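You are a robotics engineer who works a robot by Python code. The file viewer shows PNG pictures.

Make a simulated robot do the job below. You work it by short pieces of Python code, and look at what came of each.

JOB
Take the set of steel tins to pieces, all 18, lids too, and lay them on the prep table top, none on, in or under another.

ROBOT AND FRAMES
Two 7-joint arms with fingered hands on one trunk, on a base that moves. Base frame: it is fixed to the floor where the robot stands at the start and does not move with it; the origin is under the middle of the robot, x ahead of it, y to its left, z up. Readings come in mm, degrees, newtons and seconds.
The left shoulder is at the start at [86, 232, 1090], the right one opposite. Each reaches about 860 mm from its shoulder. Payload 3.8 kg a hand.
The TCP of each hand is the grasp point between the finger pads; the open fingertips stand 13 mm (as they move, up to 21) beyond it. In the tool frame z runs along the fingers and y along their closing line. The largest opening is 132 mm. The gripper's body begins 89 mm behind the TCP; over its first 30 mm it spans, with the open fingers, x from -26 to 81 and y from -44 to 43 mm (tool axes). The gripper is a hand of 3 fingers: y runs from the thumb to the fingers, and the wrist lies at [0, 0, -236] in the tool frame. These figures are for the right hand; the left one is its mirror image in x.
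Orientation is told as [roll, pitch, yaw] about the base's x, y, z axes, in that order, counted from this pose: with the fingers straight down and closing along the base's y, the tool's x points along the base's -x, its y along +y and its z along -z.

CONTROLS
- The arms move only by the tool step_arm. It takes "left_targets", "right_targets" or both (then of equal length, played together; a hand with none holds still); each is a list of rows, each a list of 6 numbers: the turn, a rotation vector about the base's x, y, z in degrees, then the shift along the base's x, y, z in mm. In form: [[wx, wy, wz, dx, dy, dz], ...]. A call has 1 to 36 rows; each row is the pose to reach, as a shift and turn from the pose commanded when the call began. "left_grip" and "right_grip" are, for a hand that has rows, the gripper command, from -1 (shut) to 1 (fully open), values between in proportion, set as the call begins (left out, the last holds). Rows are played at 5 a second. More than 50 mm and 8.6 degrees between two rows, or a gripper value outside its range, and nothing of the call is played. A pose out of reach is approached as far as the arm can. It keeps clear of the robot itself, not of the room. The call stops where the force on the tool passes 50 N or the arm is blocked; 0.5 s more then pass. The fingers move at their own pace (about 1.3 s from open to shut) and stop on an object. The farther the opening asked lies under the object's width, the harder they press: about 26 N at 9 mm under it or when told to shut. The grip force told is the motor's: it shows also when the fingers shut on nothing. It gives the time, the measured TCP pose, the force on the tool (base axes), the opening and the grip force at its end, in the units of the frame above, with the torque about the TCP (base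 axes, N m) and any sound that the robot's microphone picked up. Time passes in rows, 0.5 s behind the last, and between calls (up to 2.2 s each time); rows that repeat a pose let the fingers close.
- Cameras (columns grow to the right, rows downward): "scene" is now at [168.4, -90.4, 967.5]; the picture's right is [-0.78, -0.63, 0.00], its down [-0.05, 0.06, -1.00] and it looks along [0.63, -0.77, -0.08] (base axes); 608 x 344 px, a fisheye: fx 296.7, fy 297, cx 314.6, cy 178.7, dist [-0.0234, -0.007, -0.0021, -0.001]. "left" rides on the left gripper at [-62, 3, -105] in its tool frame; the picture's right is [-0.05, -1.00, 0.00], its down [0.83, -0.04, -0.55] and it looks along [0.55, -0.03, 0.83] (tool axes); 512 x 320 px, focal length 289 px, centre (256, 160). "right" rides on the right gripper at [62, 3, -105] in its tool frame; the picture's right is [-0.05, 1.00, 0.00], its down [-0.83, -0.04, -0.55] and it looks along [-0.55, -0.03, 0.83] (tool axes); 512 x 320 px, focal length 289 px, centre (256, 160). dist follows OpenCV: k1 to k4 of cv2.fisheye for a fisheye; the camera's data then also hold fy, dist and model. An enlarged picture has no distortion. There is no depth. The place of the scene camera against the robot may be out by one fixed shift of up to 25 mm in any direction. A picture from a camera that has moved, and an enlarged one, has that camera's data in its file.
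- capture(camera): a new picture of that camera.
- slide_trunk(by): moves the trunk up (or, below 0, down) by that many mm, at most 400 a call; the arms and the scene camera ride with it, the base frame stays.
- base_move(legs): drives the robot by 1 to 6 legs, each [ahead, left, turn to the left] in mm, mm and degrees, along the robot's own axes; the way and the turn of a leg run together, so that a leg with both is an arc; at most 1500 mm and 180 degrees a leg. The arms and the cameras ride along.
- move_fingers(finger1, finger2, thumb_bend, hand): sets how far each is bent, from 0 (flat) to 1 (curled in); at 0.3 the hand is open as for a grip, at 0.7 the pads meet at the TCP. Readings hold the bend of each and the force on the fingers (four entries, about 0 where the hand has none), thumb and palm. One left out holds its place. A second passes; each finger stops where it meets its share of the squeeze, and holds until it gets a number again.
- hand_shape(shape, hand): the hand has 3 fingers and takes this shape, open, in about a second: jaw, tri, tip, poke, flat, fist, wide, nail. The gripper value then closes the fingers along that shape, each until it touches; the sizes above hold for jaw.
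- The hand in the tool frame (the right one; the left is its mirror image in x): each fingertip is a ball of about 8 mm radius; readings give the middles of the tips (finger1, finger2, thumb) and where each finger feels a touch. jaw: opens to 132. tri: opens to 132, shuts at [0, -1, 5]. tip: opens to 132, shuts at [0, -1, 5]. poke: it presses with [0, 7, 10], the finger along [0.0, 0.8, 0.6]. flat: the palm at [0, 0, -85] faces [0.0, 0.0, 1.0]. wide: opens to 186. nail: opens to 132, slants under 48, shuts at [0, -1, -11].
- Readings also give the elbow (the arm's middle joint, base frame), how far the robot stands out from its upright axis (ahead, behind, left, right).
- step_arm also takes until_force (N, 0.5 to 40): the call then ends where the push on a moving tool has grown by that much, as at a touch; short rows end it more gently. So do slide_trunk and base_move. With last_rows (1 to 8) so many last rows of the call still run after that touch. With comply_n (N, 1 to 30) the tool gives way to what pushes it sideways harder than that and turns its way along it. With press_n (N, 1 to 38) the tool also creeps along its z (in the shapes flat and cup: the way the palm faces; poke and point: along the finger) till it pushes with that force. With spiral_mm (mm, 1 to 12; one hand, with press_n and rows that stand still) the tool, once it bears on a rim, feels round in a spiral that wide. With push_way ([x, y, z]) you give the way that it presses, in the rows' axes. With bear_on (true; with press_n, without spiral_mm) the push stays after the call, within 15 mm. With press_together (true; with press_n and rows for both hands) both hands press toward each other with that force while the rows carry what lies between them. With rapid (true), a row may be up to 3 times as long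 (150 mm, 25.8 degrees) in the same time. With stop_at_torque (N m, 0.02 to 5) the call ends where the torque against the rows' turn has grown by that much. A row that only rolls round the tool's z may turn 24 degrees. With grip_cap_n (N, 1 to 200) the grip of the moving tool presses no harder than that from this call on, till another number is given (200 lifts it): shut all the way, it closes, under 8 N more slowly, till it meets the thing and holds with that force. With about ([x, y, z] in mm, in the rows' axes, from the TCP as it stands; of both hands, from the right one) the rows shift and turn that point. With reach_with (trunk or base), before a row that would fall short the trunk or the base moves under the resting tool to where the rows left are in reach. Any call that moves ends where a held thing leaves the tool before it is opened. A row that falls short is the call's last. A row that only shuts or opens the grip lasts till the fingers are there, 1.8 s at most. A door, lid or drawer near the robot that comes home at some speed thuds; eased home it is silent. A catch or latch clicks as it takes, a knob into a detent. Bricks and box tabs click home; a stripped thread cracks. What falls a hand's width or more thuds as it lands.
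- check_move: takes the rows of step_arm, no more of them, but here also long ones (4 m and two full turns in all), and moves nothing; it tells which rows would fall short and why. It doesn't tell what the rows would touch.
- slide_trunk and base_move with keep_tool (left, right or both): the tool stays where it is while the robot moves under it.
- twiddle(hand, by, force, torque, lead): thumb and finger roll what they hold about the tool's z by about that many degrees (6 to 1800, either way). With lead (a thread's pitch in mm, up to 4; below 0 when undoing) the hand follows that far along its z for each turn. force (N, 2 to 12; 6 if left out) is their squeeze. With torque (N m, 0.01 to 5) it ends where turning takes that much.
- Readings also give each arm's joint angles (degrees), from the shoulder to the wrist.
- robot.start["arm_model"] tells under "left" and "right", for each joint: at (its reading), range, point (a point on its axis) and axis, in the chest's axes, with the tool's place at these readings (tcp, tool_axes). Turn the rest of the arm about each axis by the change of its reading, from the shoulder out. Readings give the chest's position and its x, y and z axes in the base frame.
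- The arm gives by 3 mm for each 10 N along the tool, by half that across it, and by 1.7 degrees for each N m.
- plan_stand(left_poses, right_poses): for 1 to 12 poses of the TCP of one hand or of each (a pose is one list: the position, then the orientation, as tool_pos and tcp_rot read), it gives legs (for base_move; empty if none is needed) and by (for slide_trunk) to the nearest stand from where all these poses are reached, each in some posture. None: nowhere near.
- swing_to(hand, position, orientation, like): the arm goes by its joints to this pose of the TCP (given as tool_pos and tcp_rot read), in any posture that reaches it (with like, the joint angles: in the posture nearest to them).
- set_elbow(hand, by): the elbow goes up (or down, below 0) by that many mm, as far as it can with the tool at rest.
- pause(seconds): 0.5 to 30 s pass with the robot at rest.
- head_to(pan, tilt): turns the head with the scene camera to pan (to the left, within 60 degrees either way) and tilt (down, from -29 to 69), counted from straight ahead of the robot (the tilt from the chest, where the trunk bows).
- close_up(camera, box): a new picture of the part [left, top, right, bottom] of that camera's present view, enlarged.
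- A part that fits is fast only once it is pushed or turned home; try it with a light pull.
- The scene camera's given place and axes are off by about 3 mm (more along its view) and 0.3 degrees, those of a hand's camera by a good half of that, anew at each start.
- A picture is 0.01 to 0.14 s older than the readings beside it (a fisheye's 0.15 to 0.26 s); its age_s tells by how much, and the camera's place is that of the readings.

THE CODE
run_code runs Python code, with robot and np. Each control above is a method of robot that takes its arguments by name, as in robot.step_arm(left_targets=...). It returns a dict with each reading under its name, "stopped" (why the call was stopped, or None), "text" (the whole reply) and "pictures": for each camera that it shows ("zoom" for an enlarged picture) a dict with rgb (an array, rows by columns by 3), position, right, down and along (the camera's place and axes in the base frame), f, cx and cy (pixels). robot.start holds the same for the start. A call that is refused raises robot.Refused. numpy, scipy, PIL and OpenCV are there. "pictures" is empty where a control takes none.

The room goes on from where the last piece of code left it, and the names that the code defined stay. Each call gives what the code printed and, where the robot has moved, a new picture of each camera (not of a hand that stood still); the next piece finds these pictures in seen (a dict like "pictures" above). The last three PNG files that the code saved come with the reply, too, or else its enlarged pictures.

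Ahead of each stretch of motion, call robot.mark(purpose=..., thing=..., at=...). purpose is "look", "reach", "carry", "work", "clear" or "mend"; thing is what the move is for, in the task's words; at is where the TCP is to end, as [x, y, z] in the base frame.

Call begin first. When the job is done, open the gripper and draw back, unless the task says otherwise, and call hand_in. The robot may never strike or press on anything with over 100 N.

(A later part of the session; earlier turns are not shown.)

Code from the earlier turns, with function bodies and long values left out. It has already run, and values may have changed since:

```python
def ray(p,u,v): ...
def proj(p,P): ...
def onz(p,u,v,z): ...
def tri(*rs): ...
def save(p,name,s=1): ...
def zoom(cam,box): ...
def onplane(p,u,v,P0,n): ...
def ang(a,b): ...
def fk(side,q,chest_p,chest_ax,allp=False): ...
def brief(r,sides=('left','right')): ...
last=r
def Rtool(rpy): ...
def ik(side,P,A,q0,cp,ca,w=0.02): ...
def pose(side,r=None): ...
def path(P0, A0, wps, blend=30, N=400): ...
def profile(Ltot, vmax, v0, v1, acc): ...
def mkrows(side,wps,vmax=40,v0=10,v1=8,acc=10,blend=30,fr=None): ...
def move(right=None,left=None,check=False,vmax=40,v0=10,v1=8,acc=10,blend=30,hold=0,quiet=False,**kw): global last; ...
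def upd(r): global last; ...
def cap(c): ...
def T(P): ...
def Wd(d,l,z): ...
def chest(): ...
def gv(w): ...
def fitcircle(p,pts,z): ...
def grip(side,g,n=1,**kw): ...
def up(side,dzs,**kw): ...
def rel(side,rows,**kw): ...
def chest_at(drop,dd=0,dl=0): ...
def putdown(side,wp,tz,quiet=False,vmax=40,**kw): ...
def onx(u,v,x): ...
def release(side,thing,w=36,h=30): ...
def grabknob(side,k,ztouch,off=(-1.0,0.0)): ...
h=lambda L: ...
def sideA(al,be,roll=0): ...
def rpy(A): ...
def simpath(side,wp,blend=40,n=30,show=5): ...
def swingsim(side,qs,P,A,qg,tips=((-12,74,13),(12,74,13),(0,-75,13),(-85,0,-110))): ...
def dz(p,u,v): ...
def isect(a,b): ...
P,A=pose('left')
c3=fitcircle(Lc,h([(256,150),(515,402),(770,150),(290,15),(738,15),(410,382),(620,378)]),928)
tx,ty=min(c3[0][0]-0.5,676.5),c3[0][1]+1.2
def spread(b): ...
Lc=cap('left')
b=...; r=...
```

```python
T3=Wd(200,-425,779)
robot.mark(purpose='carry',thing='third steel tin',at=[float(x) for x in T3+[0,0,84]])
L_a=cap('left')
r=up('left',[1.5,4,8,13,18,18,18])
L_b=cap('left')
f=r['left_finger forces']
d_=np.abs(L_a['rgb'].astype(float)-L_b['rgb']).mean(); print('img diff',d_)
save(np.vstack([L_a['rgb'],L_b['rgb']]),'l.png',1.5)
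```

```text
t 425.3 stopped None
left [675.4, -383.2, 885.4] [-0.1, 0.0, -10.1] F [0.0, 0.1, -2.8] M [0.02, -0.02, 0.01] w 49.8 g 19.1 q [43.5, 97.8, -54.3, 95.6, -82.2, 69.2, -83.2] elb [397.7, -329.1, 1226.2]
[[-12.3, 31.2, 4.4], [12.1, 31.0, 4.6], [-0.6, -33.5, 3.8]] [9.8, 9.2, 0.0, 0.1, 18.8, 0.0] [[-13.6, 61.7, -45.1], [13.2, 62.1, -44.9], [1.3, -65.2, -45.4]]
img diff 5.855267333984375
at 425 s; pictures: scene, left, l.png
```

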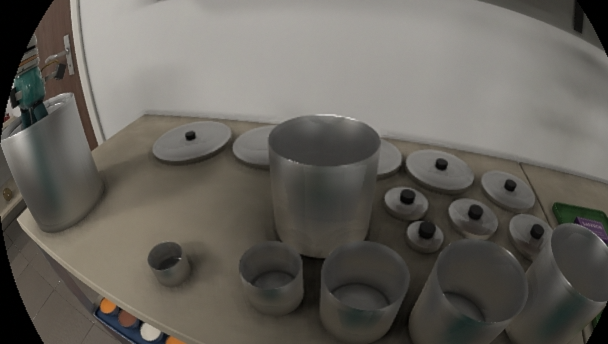

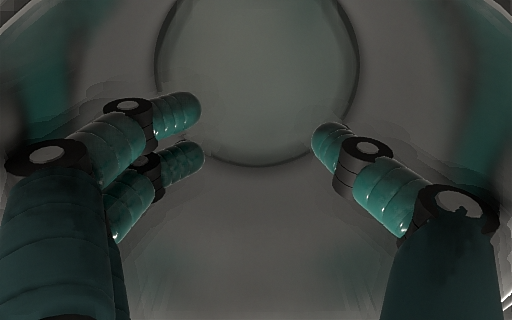

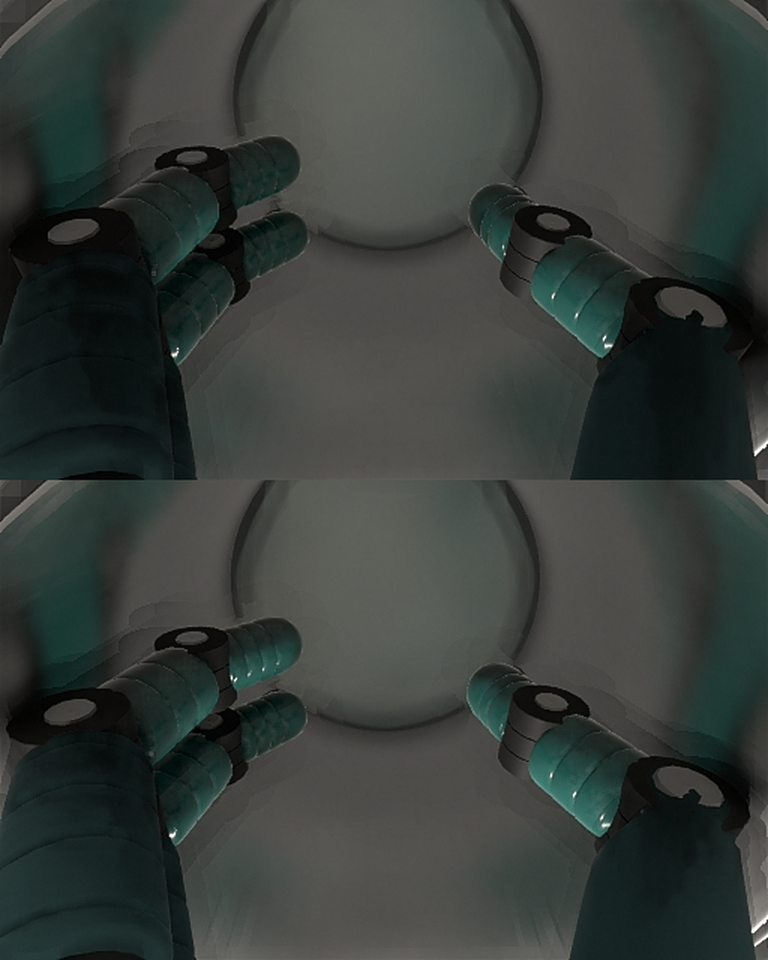

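```python
P,A=pose('left')
r=move(left=[([P[0],P[1],1062],None)],vmax=22,v0=6,v1=8,acc=5); print(r['left_finger forces'],r.get('left_touch'))
L_c=cap('left')
ok=(r['left_contact_force'][2]<-1.5 and r['left_finger forces'][4]>12)
save(np.vstack([L_b['rgb'],L_c['rgb']]),'l.png',1.5)
Zs=zoom('scene',[0,20,130,160]); save(Zs,'zs.png')
```

```text
t 428.0 stopped None
left [675.5, -385.3, 1061.7] [-0.1, 0.0, -10.1] F [-0.4, -0.3, -3.0] M [-0.01, 0.02, -0.02] w 50.2 g 18.9 q [55.9, 105.2, -42.9, 93.7, -74.0, 93.2, -84.9] elb [381.4, -336.7, 1275.9]
[9.8, 9.4, 0.0, 0.0, 18.8, 0.0] [[-13.7, 61.7, -45.1], [13.1, 62.9, -44.2], [0.8, -66.2, -45.1]]
at 428 s; pictures: scene, left, l.png, zs.png
```

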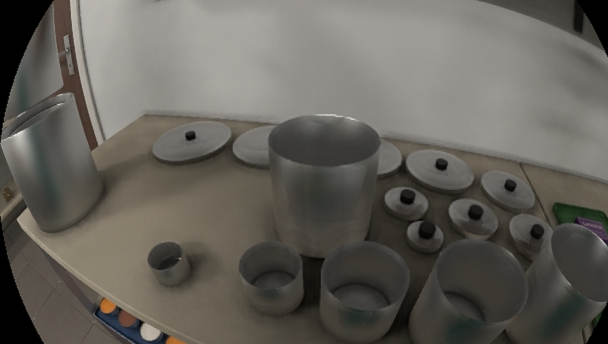

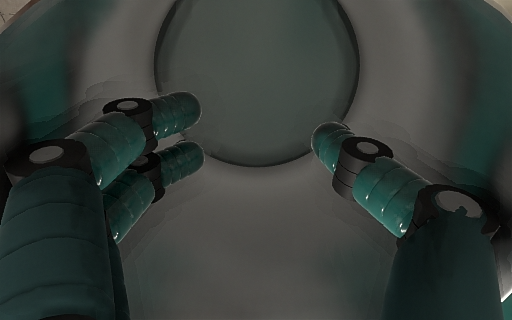

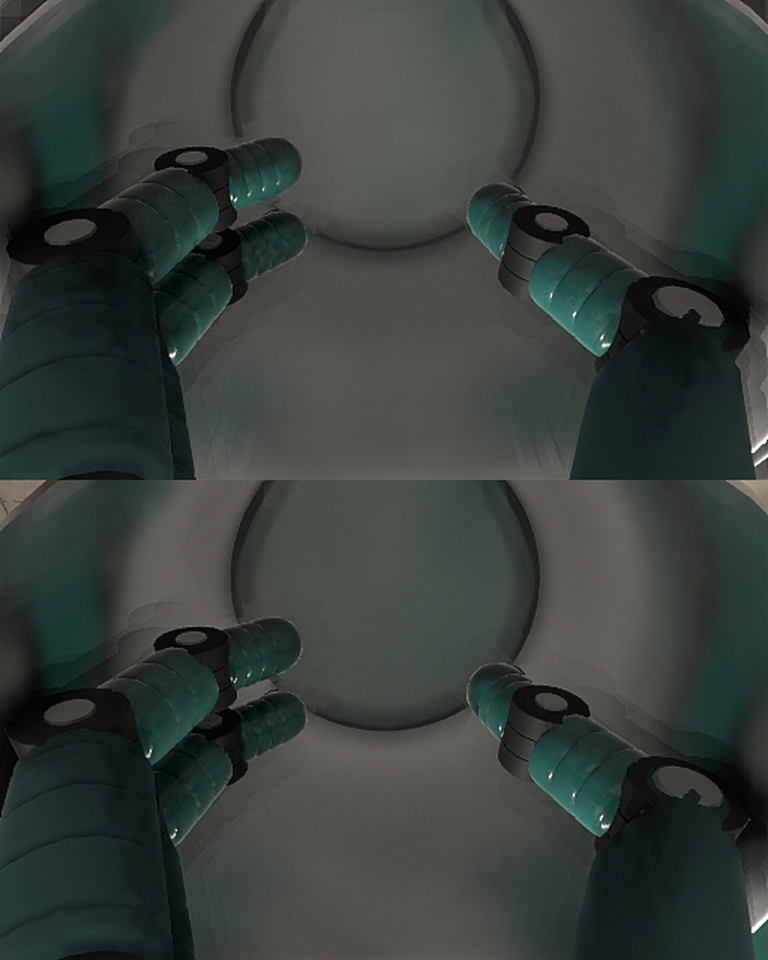

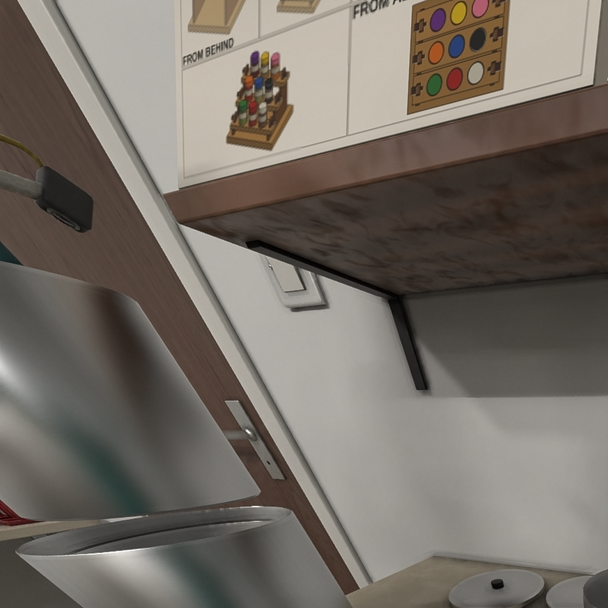

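```python
wp=[(Wd(115,-315,1062),None),(Wd(200,-420,925),None),(Wd(200,-423,874),None)]
c=move(left=wp,check=True)
r=move(left=wp,vmax=32,v0=7,acc=7,v1=5,blend=40)
P,A=pose('left')
r=move(left=[([P[0],P[1],852],None)],vmax=3.5,v0=3.5,v1=3.5,until_force=5); print(T(r['left_tool_pos']),r['left_finger forces'])
if 857<r['left_tool_pos'][2]<868:
    P,A=pose('left')
    robot.mark(purpose='clear',thing='third steel tin',at=[float(P[0]),float(P[1]),955])
    r=rel('left',[[0,0,-0.5]]*3,left_grip=gv(22))
    if max(r['left_finger forces'])<1:
        P,A=pose('left')
        r=move(left=[([P[0],P[1],950],None)],vmax=25,v0=8,v1=20,acc=8,quiet=True)
        robot.mark(purpose='reach',thing='second steel tin',at=[675,-384,880])
        r=move(left=[(Wd(160,-340,1010),None),([675,-384,1012],None),([675,-384,975],None)],vmax=40,v0=18,acc=10,v1=6,blend=40,left_grip=gv(60))
        print(r['left_fingertips'],r['left_bend'])
Lc=cap('left'); save(Lc,'l.png',2)
```

```text
14 every row is in reach
left fingertips at the last pose, as now bent (base frame): [[756.0, -659.0, 869.0], [732.0, -655.0, 870.0], [733.0, -720.0, 870.0]]
t 431.9 stopped None
left [739.3, -686.5, 872.9] [-0.1, 0.1, -10.1] F [-0.1, 0.1, -2.4] M [0.02, 0.01, 0.03] w 50.5 g 17.9 q [64.6, 57.7, -58.2, 97.5, -101.9, 88.6, -42.8] elb [555.4, -452.5, 1122.6]
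t 433.6 stopped stopped in row 6 (left hand): the force on the tool changed by as much as was asked; the commanded pose now lies on the row's line, as far along as the tool got
left [738.4, -686.3, 860.9] [-0.2, 0.0, -10.2] F [0.5, 0.5, -1.0] M [-0.08, -0.04, 0.01] w 50.5 g 20.1 q [63.7, 57.2, -58.7, 97.0, -102.9, 87.4, -43.0] elb [553.2, -452.0, 1118.2]
[ 199.9 -420.9  860.9] [10.1, 10.1, 0.0, 0.0, 19.8, 0.1]
t 434.7 stopped None
left [739.3, -687.2, 860.7] [-0.1, 0.1, -10.1] F [-0.5, -0.1, -0.3] M [0.0, 0.01, -0.01] w 23.5 g 0.0 q [63.7, 57.0, -58.8, 96.8, -103.0, 87.5, -43.0] elb [551.1, -456.3, 1116.4]
[[-11.9, 18.4, 5.2], [12.1, 18.9, 4.9], [0.0, -20.7, 3.8]] [0.0, 0.0, 0.0, 0.0, 0.0, 0.0] None
t 439.0 stopped None
left [675.3, -384.0, 973.8] [-0.1, 0.1, -10.1] F [0.0, -0.4, -0.6] M [0.0, 0.01, 0.0] w 60.0 g 0.2 q [46.0, 102.2, -46.3, 96.0, -77.6, 80.5, -84.3] elb [386.0, -331.0, 1252.2]
[[-11.6, 37.8, 5.2], [12.2, 38.1, 4.8], [0.0, -38.8, 3.7]] [0.52, 0.52, 0.52]
at 439 s; pictures: scene, left, l.png
```

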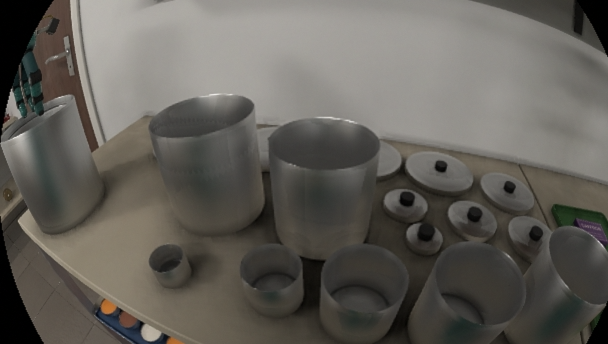

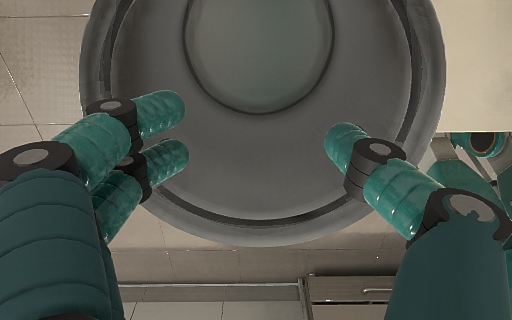

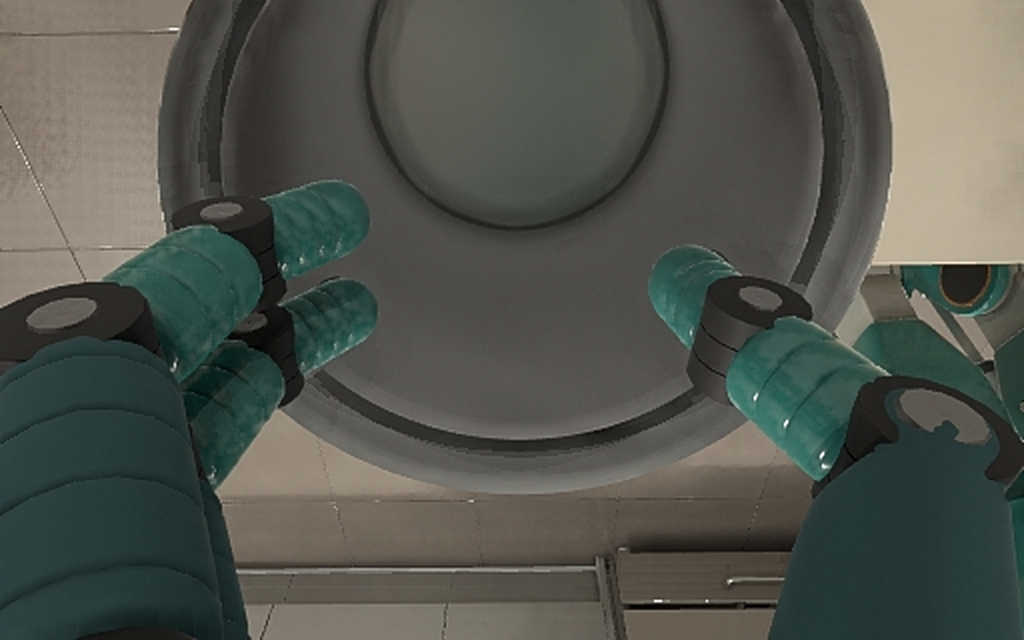

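```python
c2=fitcircle(Lc,h([(220,130),(530,439),(823,150),(250,15),(792,15),(400,411),(640,417)]),944); print(c2, fitcircle(Lc,h([(158,130),(530,493),(891,140),(185,10),(868,10),(330,437),(700,448)]),958.5))
tx,ty=c2[0][0]-0.5,c2[0][1]+1.0
r=move(left=[([tx,ty,955],None),([tx,ty,915],None)],vmax=16,v0=6,v1=6,acc=5,blend=15,quiet=True,left_grip=gv(70))
r=move(left=[([tx,ty,880],None)],vmax=5,v0=5,v1=3,acc=1,until_force=3)
b=0.45; r=spread(b)
for i in range(12):
    f=r['left_finger forces']; m=min(f[4],f[0]+f[1])
    if m>12: break
    b-=0.010 if m<1 else 0.004
    r=spread(round(b,4))
L_a=cap('left')
```

```text
(array([ 674.2, -386.9]), np.float64(74.03640905323581), array([ 0. ,  0.4, -0.6,  0.7, -0.2, -1.4,  1. ])) (array([ 673.1, -387.2]), np.float64(81.36385480632111), array([ 0.1,  0.9, -0.6,  0.5,  0.1, -1.1,  0.1]))
t 442.5 stopped None
left [675.2, -386.9, 879.9] [-0.1, 0.1, -10.1] F [0.4, 0.7, 0.4] M [0.0, 0.03, 0.0] w 68.1 g 0.1 q [39.4, 95.8, -50.2, 95.4, -84.1, 70.2, -82.3] elb [397.1, -328.3, 1215.4]
0.45 None 85.5 [0.45, 0.45, 0.44] [[-12.7, 48.8, 5.5], [11.9, 48.7, 5.2], [-0.3, -51.1, 4.1]] [0.0, 0.1, 0.0, 0.0, 0.4, 0.0] [None, None, [1.1, -71.6, -49.6]] [1.4, 0.1, 0.1]
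0.44 None 88.3 [0.44, 0.44, 0.44] [[-11.8, 50.2, 5.0], [12.1, 51.3, 4.9], [-0.3, -52.0, 3.8]] [0.0, 0.1, 0.0, 0.1, 0.8, 0.0] [None, None, [0.4, -72.3, -49.5]] [-0.5, 0.3, -0.7]
0.43 None 85.6 [0.43, 0.43, 0.45] [[-12.1, 51.5, 5.0], [12.3, 52.0, 4.7], [-0.2, -47.5, 4.2]] [0.0, 0.1, 0.0, 0.0, 0.1, 0.1] None [-0.4, 0.3, 0.3]
0.42 None 93.9 [0.42, 0.42, 0.44] [[-12.4, 52.9, 5.0], [12.3, 54.1, 4.7], [0.5, -55.4, 3.9]] [0.2, 0.0, 0.1, 0.0, 0.0, 0.1] None [0.8, -0.1, -0.2]
0.41 None 101.1 [0.41, 0.4, 0.4] [[-12.4, 56.0, 5.5], [11.9, 57.8, 6.6], [-0.5, -58.2, 4.5]] [3.0, 2.5, 0.1, 0.0, 4.2, 0.0] [[-14.1, 71.0, -16.2], [12.9, 70.3, -16.2], [1.3, -71.8, -49.5]] [0.2, -0.3, 0.0]
0.406 None 98.7 [0.42, 0.41, 0.41] [[-11.9, 54.3, 4.3], [11.4, 55.4, 5.6], [0.0, -57.9, 3.8]] [2.4, 2.7, 0.0, 0.1, 5.6, 0.2] [[-13.7, 69.5, -15.6], [12.7, 71.2, -16.0], [0.8, -71.8, -49.8]] [0.4, -0.2, 0.1]
0.402 None 102.4 [0.41, 0.41, 0.39] [[-12.6, 55.1, 6.4], [11.4, 55.4, 5.6], [-0.5, -61.1, 3.6]] [4.9, 6.1, 0.0, 0.0, 11.4, 0.1] [[-14.3, 69.8, -16.0], [13.2, 71.1, -16.2], [0.2, -73.0, -50.9]] [-0.5, 1.3, -1.0]
0.398 None 101.6 [0.41, 0.42, 0.4] [[-12.1, 55.3, 6.5], [12.3, 54.6, 6.4], [0.0, -60.6, 4.7]] [4.9, 2.3, 0.1, 0.1, 7.8, 0.0] [[-13.6, 70.1, -15.1], [12.9, 70.2, -14.7], [0.7, -73.4, -50.9]] [-0.6, 0.8, -0.4]
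0.394 None 105.0 [0.4, 0.4, 0.39] [[-11.3, 56.7, 6.4], [12.3, 56.9, 6.2], [-0.5, -61.9, 3.8]] [7.7, 6.1, 0.0, 0.0, 13.8, 0.0] [[-13.9, 69.1, -16.2], [12.4, 71.0, -16.3], [1.4, -71.6, -51.6]] [0.6, 0.5, -0.5]
at 453 s; pictures: scene, left
```

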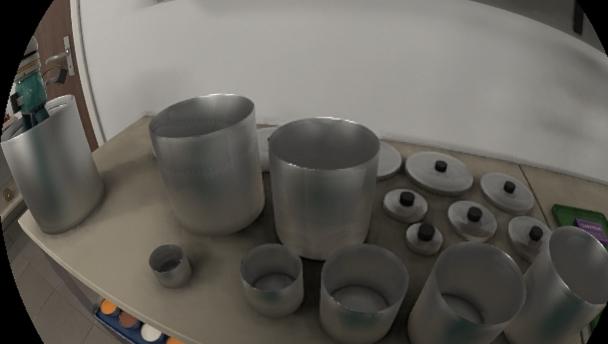

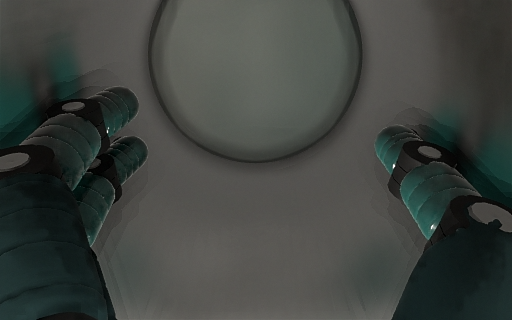

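```python
r=spread(0.385)
T2=Wd(95,-305,779)
robot.mark(purpose='carry',thing='second steel tin',at=[float(x) for x in T2+[0,0,99]])
L_a=cap('left')
r=up('left',[1.5,4,8,13,18,18,18,18])
L_b=cap('left')
save(np.vstack([L_a['rgb'],L_b['rgb']]),'l.png',1.5)
```

```text
0.385 None 102.6 [0.4, 0.4, 0.39] [[-11.3, 56.7, 6.4], [11.7, 57.0, 6.5], [-0.6, -60.1, 4.4]] [4.3, 5.2, 0.0, 0.0, 9.2, 0.1] [[-13.6, 69.3, -13.3], [12.9, 71.3, -14.9], [0.7, -72.8, -51.3]] [0.4, -1.0, 0.2]
t 455.9 stopped None
left [675.1, -385.9, 898.0] [0.1, 0.0, -10.0] F [0.2, -0.7, -3.8] M [-0.04, 0.04, 0.0] w 105.4 g 12.7 q [40.2, 97.4, -49.2, 96.1, -82.7, 71.8, -82.6] elb [392.4, -331.7, 1224.1]
[[-12.2, 59.3, 8.0], [12.5, 57.8, 7.3], [0.6, -60.5, 3.8]] [5.5, 7.1, 0.0, 0.1, 12.2, 0.0] [[-13.7, 71.2, -14.7], [12.4, 71.2, -14.9], [1.2, -72.6, -51.1]]
at 456 s; pictures: scene, left, l.png
```

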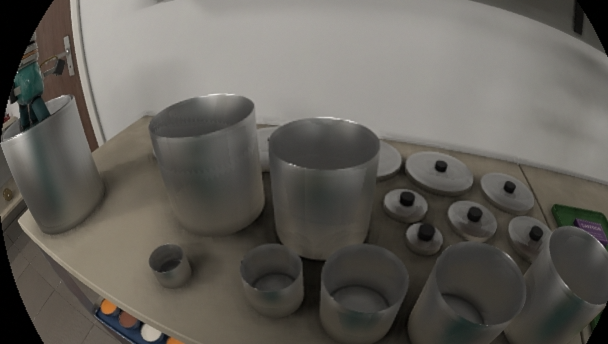

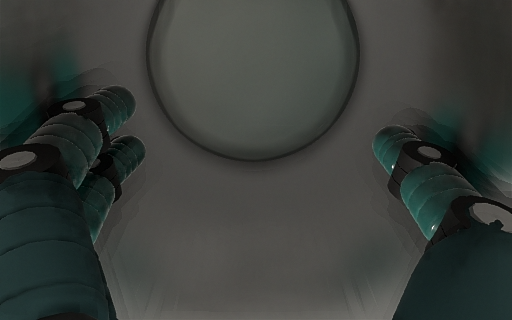

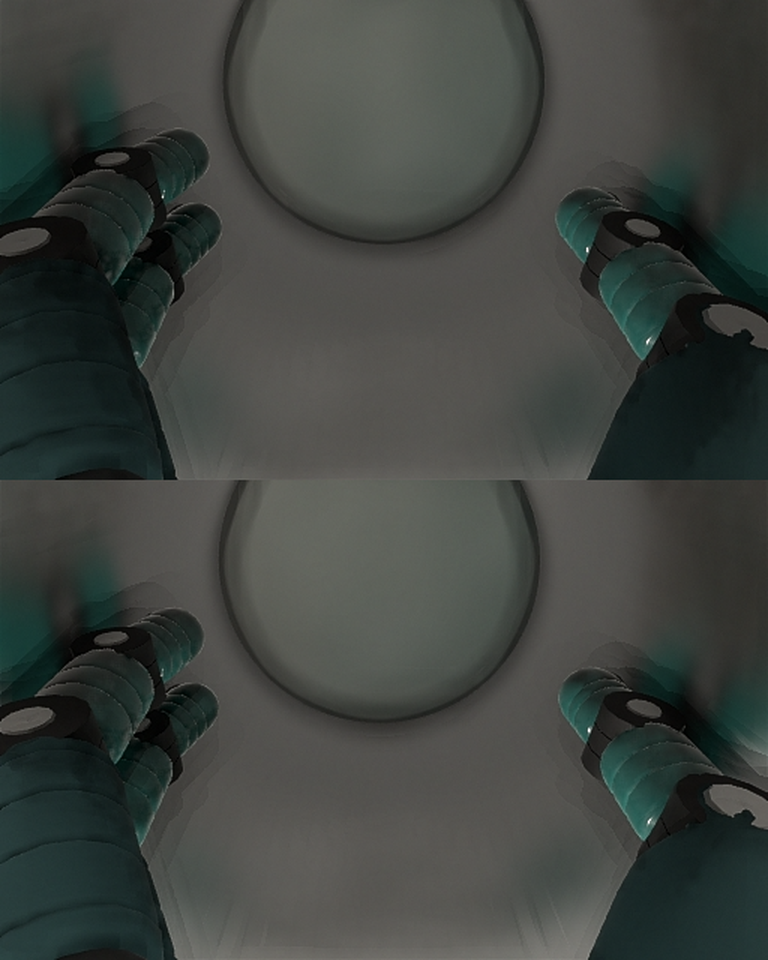

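```python
P,A=pose('left')
r=move(left=[([P[0],P[1],1076],None)],vmax=18,v0=5,v1=6,acc=4); print(r['left_finger forces'],r.get('left_touch'))
L_c=cap('left')
save(np.vstack([L_b['rgb'],L_c['rgb']]),'l.png',1.5)
Zs=zoom('scene',[0,20,130,160]); save(Zs,'zs.png')
```

```text
t 458.9 stopped None
left [673.2, -386.6, 1075.1] [0.0, 0.1, -10.0] F [-0.4, -0.4, -3.3] M [-0.02, 0.01, 0.01] w 105.2 g 12.4 q [53.7, 103.8, -38.3, 92.7, -74.8, 96.4, -84.4] elb [383.8, -335.0, 1272.5]
[5.4, 7.1, 0.1, 0.1, 12.1, 0.0] [[-14.2, 70.6, -13.8], [12.7, 71.4, -15.4], [1.0, -73.0, -50.6]]
at 459 s; pictures: scene, left, l.png, zs.png
```

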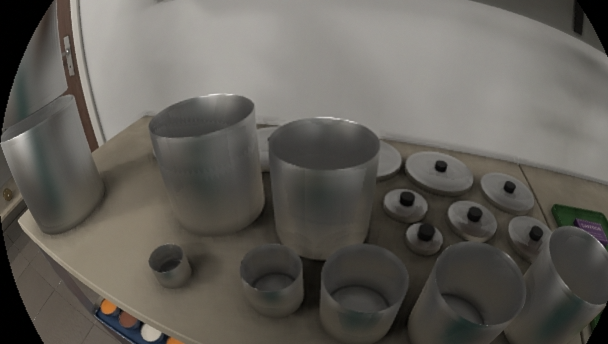

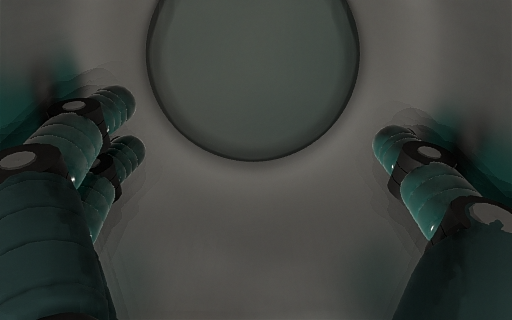

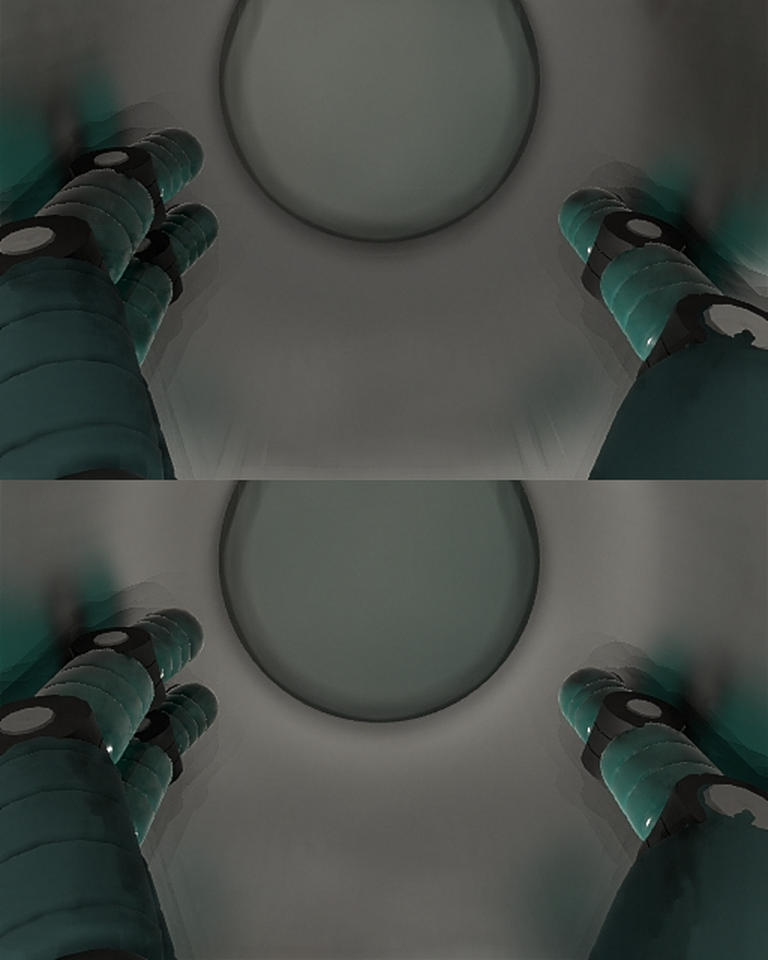

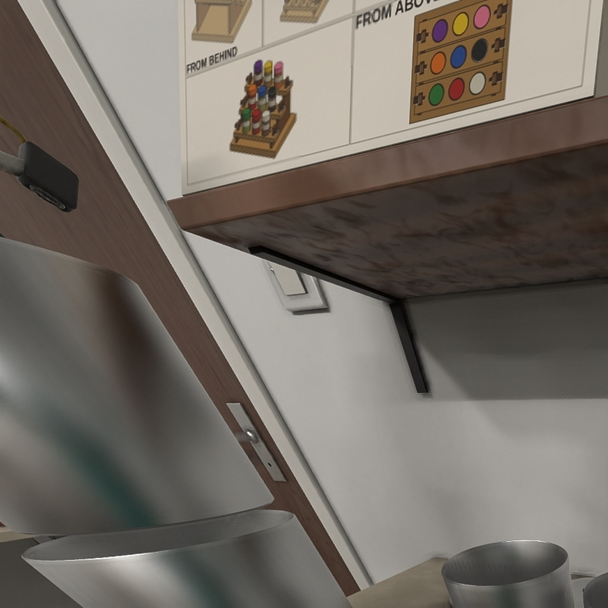

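```python
P,A=pose('left')
T2=Wd(92,-304,779)
wp=[([T2[0],T2[1],1076],None),([T2[0],T2[1],888],None)]
c=move(left=wp,check=True,blend=22,vmax=24,v0=5,acc=5,v1=4)
if 'every row' in c['text']:
    r=move(left=wp,blend=22,vmax=24,v0=5,acc=5,v1=4)
    P,A=pose('left')
    r=move(left=[([P[0],P[1],866],None)],vmax=3.5,v0=3.5,v1=3.5,until_force=5.5); print(T(r['left_tool_pos']),r['left_finger forces'])
    if 872<r['left_tool_pos'][2]<883:
        P,A=pose('left')
        robot.mark(purpose='clear',thing='second steel tin',at=[float(P[0]),float(P[1]),1060])
        r=rel('left',[[0,0,-1]]*4,left_grip=gv(50))
```

```text
20 every row is in reach
left fingertips at the last pose, as now bent (base frame): [[668.0, -502.0, 881.0], [644.0, -499.0, 882.0], [635.0, -618.0, 885.0]]
t 463.3 stopped None
left [645.0, -558.1, 888.5] [0.1, 0.1, -10.0] F [0.3, -1.2, -3.3] M [0.02, -0.01, 0.0] w 105.3 g 11.6 q [48.0, 85.1, -51.0, 118.3, -95.5, 79.6, -48.5] elb [439.9, -348.0, 1184.8]
t 464.9 stopped stopped in row 5 (left hand): the force on the tool changed by as much as was asked; the commanded pose now lies on the row's line, as far along as the tool got
left [646.9, -556.7, 881.3] [-0.2, -0.4, -10.0] F [-0.1, 0.0, -2.8] M [0.03, -0.01, -0.03] w 105.2 g 12.4 q [47.1, 84.9, -51.1, 118.2, -96.6, 78.4, -48.6] elb [441.5, -349.5, 1179.0]
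[  93.9 -302.8  881.3] [5.2, 6.7, 0.0, 0.0, 11.6, 0.0]
t 466.8 stopped None
left [645.4, -555.5, 879.0] [-0.1, -0.3, -10.0] F [-0.4, 0.0, 0.1] M [0.0, 0.0, -0.01] w 50.2 g 0.1 q [46.8, 84.7, -51.3, 118.2, -97.0, 78.1, -48.5] elb [440.5, -345.0, 1176.7]
[[-12.4, 32.6, 5.5], [12.5, 33.7, 6.2], [-0.4, -33.8, 3.7]] [0.0, 0.0, 0.0, 0.0, 0.1, 0.1] None
at 467 s; pictures: scene, left
```

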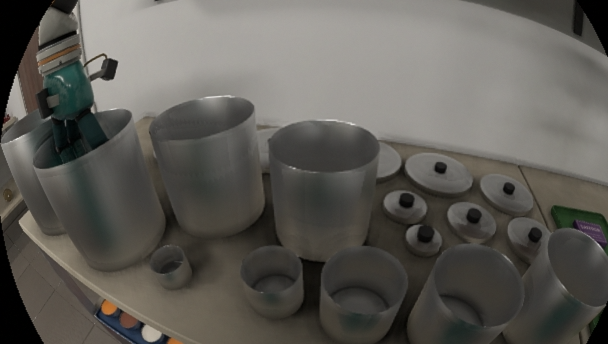

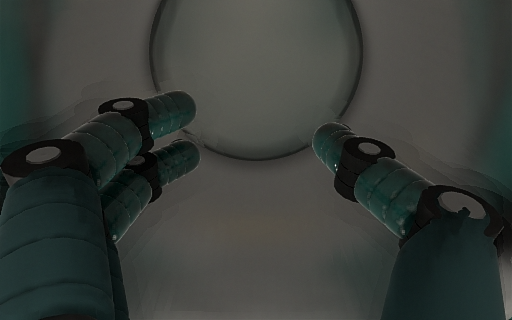

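```python
import inspect
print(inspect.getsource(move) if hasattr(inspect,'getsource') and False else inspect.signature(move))
print(pose('left')); print(pose('right'))
print(T(pose('left')[0]), T(pose('right')[0]))
print({k:v for k,v in last.items() if k not in ('pictures','text')})
```

```text
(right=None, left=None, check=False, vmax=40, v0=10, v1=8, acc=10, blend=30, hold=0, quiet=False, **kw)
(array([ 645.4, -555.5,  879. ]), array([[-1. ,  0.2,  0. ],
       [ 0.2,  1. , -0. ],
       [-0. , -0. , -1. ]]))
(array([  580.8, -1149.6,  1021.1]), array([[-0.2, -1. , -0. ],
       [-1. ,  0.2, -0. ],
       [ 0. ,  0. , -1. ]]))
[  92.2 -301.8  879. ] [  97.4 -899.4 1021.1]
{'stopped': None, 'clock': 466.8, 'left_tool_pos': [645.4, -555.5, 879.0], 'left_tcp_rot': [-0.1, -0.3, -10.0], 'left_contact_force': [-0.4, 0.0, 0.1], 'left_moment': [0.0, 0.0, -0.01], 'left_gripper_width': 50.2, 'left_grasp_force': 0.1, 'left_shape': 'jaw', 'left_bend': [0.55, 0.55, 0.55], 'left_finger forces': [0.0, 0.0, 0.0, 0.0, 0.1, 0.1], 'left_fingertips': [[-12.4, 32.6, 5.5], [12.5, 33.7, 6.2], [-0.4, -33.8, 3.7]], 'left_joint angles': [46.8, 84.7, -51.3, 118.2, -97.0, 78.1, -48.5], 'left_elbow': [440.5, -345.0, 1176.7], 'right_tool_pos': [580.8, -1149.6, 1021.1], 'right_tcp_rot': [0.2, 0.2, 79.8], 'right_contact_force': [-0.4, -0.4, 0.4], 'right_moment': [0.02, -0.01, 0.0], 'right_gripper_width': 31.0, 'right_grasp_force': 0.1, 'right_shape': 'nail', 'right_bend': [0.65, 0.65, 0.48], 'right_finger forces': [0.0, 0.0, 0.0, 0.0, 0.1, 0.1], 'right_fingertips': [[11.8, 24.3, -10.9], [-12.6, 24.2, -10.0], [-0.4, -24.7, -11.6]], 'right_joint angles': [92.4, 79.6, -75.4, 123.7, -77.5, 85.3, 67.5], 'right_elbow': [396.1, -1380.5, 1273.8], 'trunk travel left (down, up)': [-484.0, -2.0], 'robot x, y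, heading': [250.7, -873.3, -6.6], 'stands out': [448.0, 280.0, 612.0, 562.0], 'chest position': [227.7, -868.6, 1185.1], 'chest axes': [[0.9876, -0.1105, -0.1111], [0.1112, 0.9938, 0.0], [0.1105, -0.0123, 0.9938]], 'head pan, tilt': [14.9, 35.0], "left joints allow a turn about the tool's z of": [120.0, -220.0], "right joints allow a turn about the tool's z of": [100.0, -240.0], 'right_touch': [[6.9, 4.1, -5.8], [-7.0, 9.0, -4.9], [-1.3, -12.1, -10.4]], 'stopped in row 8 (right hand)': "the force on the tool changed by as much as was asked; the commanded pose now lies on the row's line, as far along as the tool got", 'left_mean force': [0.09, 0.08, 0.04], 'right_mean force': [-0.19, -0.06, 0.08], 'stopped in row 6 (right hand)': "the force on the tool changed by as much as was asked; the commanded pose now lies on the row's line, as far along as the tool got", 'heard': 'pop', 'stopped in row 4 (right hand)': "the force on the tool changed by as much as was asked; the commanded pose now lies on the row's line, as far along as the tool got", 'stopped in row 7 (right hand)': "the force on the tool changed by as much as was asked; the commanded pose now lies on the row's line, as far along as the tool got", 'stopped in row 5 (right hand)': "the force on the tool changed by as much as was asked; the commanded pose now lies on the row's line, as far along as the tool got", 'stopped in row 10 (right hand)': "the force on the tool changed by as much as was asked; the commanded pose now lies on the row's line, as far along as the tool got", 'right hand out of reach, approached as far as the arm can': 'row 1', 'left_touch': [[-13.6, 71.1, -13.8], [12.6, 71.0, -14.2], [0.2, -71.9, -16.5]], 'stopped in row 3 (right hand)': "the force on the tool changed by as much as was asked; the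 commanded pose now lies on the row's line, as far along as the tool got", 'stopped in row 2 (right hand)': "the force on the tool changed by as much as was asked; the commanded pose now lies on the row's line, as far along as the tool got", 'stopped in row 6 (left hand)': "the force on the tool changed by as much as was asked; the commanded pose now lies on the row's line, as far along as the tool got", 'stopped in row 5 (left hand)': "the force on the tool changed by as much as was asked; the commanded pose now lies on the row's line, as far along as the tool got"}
at 467 s; pictures: none, as the robot has not moved
```

```python
P,A=pose('left')
Pend=Wd(40,-300,1050)
robot.mark(purpose='clear', thing='second steel tin', at=[float(x) for x in Pend])
r=move(left=[(P+np.array([0,0,125.]),None)], v1=25)
print(r['stopped'], r['left_contact_force'])
if not r['stopped']:
    Pr,Ar=pose('right')
    r=move(left=[(Pend,None)], right=[(Wd(70,-899,1040),None)], v0=20, left_grip=1, right_grip=1)
    print(r['stopped'], r['left_tool_pos'], r['right_tool_pos'], r['left_gripper_width'], r['right_gripper_width'])
```

```text
t 469.2 stopped None
left [647.1, -558.9, 1006.3] [-0.2, -0.4, -10.0] F [0.4, -1.2, -0.3] M [0.01, 0.02, 0.0] w 50.6 g 0.0 q [57.4, 91.0, -42.7, 119.3, -81.8, 91.1, -49.5] elb [434.7, -347.2, 1228.2]
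None [0.4, -1.2, -0.3]
t 471.1 stopped None
right [555.5, -1145.4, 1039.7] [-0.3, 0.1, 79.8] F [-0.1, 0.2, 0.1] M [0.03, 0.04, -0.01] w 131.8 g 0.0 q [94.1, 82.8, -73.1, 129.0, -74.6, 86.4, 70.3] elb [381.5, -1387.2, 1286.1]
left [593.7, -547.1, 1048.9] [-0.2, -0.4, -10.0] F [-0.6, 0.4, -0.3] M [0.02, 0.01, -0.01] w 130.8 g 0.1 q [56.1, 104.0, -37.8, 127.9, -71.7, 88.8, -50.0] elb [378.9, -334.7, 1278.5]
None [593.7, -547.1, 1048.9] [555.5, -1145.4, 1039.7] 130.8 131.8
at 471 s; pictures: scene, right, left
```

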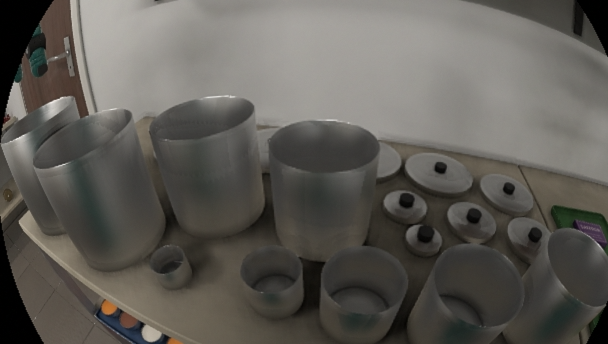

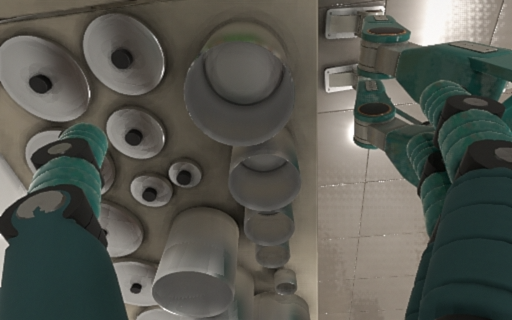

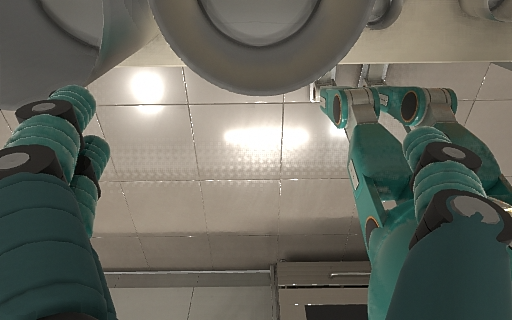

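```python
z1=zoom('scene',[0,70,300,300]); save(z1,'f1',1)
z2=zoom('scene',[300,110,608,344]); save(z2,'f2',1)
z3=zoom('right',[0,0,330,320]); save(z3,'f3',1)
```

```text
Traceback (most recent call last):
  File "code141", line 1, in <module>
    z1=zoom('scene',[0,70,300,300]); save(z1,'f1',1)
                                     ~~~~^^^^^^^^^^^
  File "code2", line 34, in save
    im.save(name)
    ~~~~~~~^^^^^^
ValueError: unknown file extension:
at 471 s; pictures: 549_zoom.png
```

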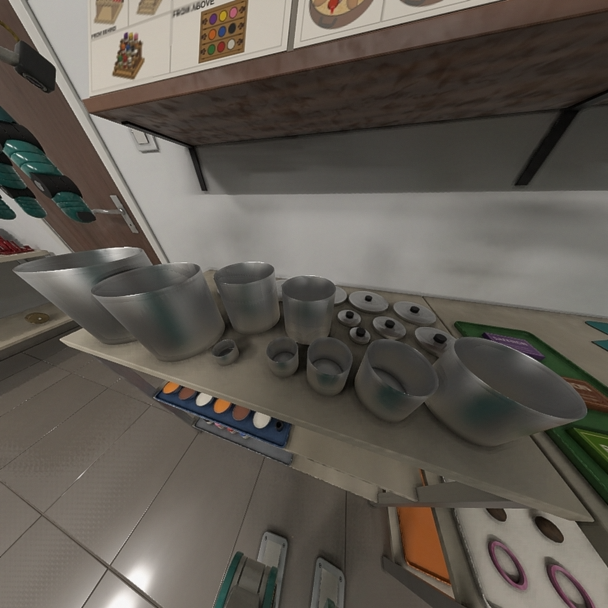

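```python
from PIL import Image
for nm,cam,box in [('f1.png','scene',[120,90,400,250]),('f2.png','scene',[360,130,600,300]),('f3.png','right',[0,0,320,320])]:
    r=robot.close_up(camera=cam, box=box)
    Image.fromarray(r['pictures']['zoom']['rgb']).save(nm)
```

```text
at 471 s; pictures: f1.png, f2.png, f3.png
```

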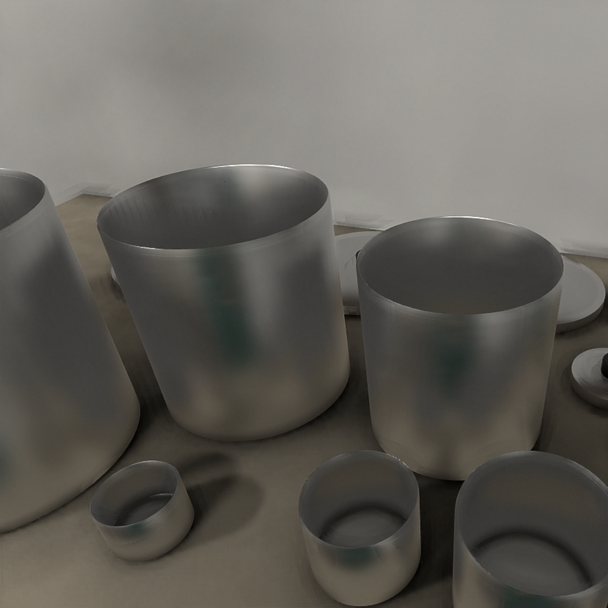

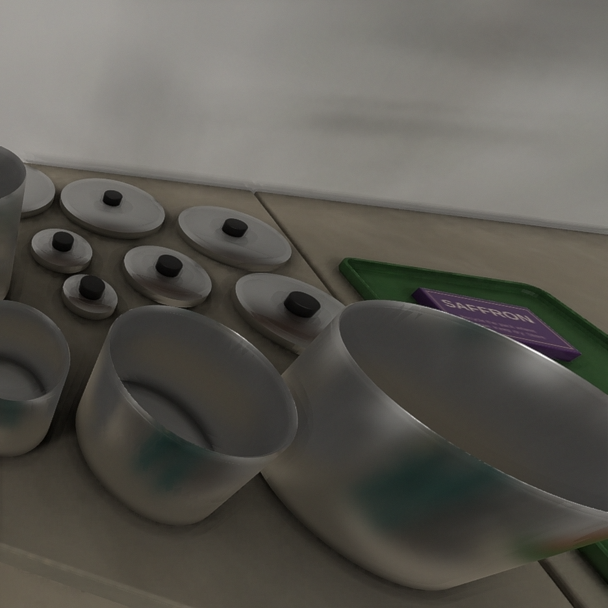

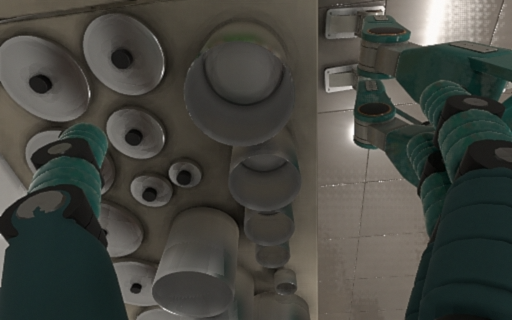

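Request:
hand_in()

```text
Handed in.
```

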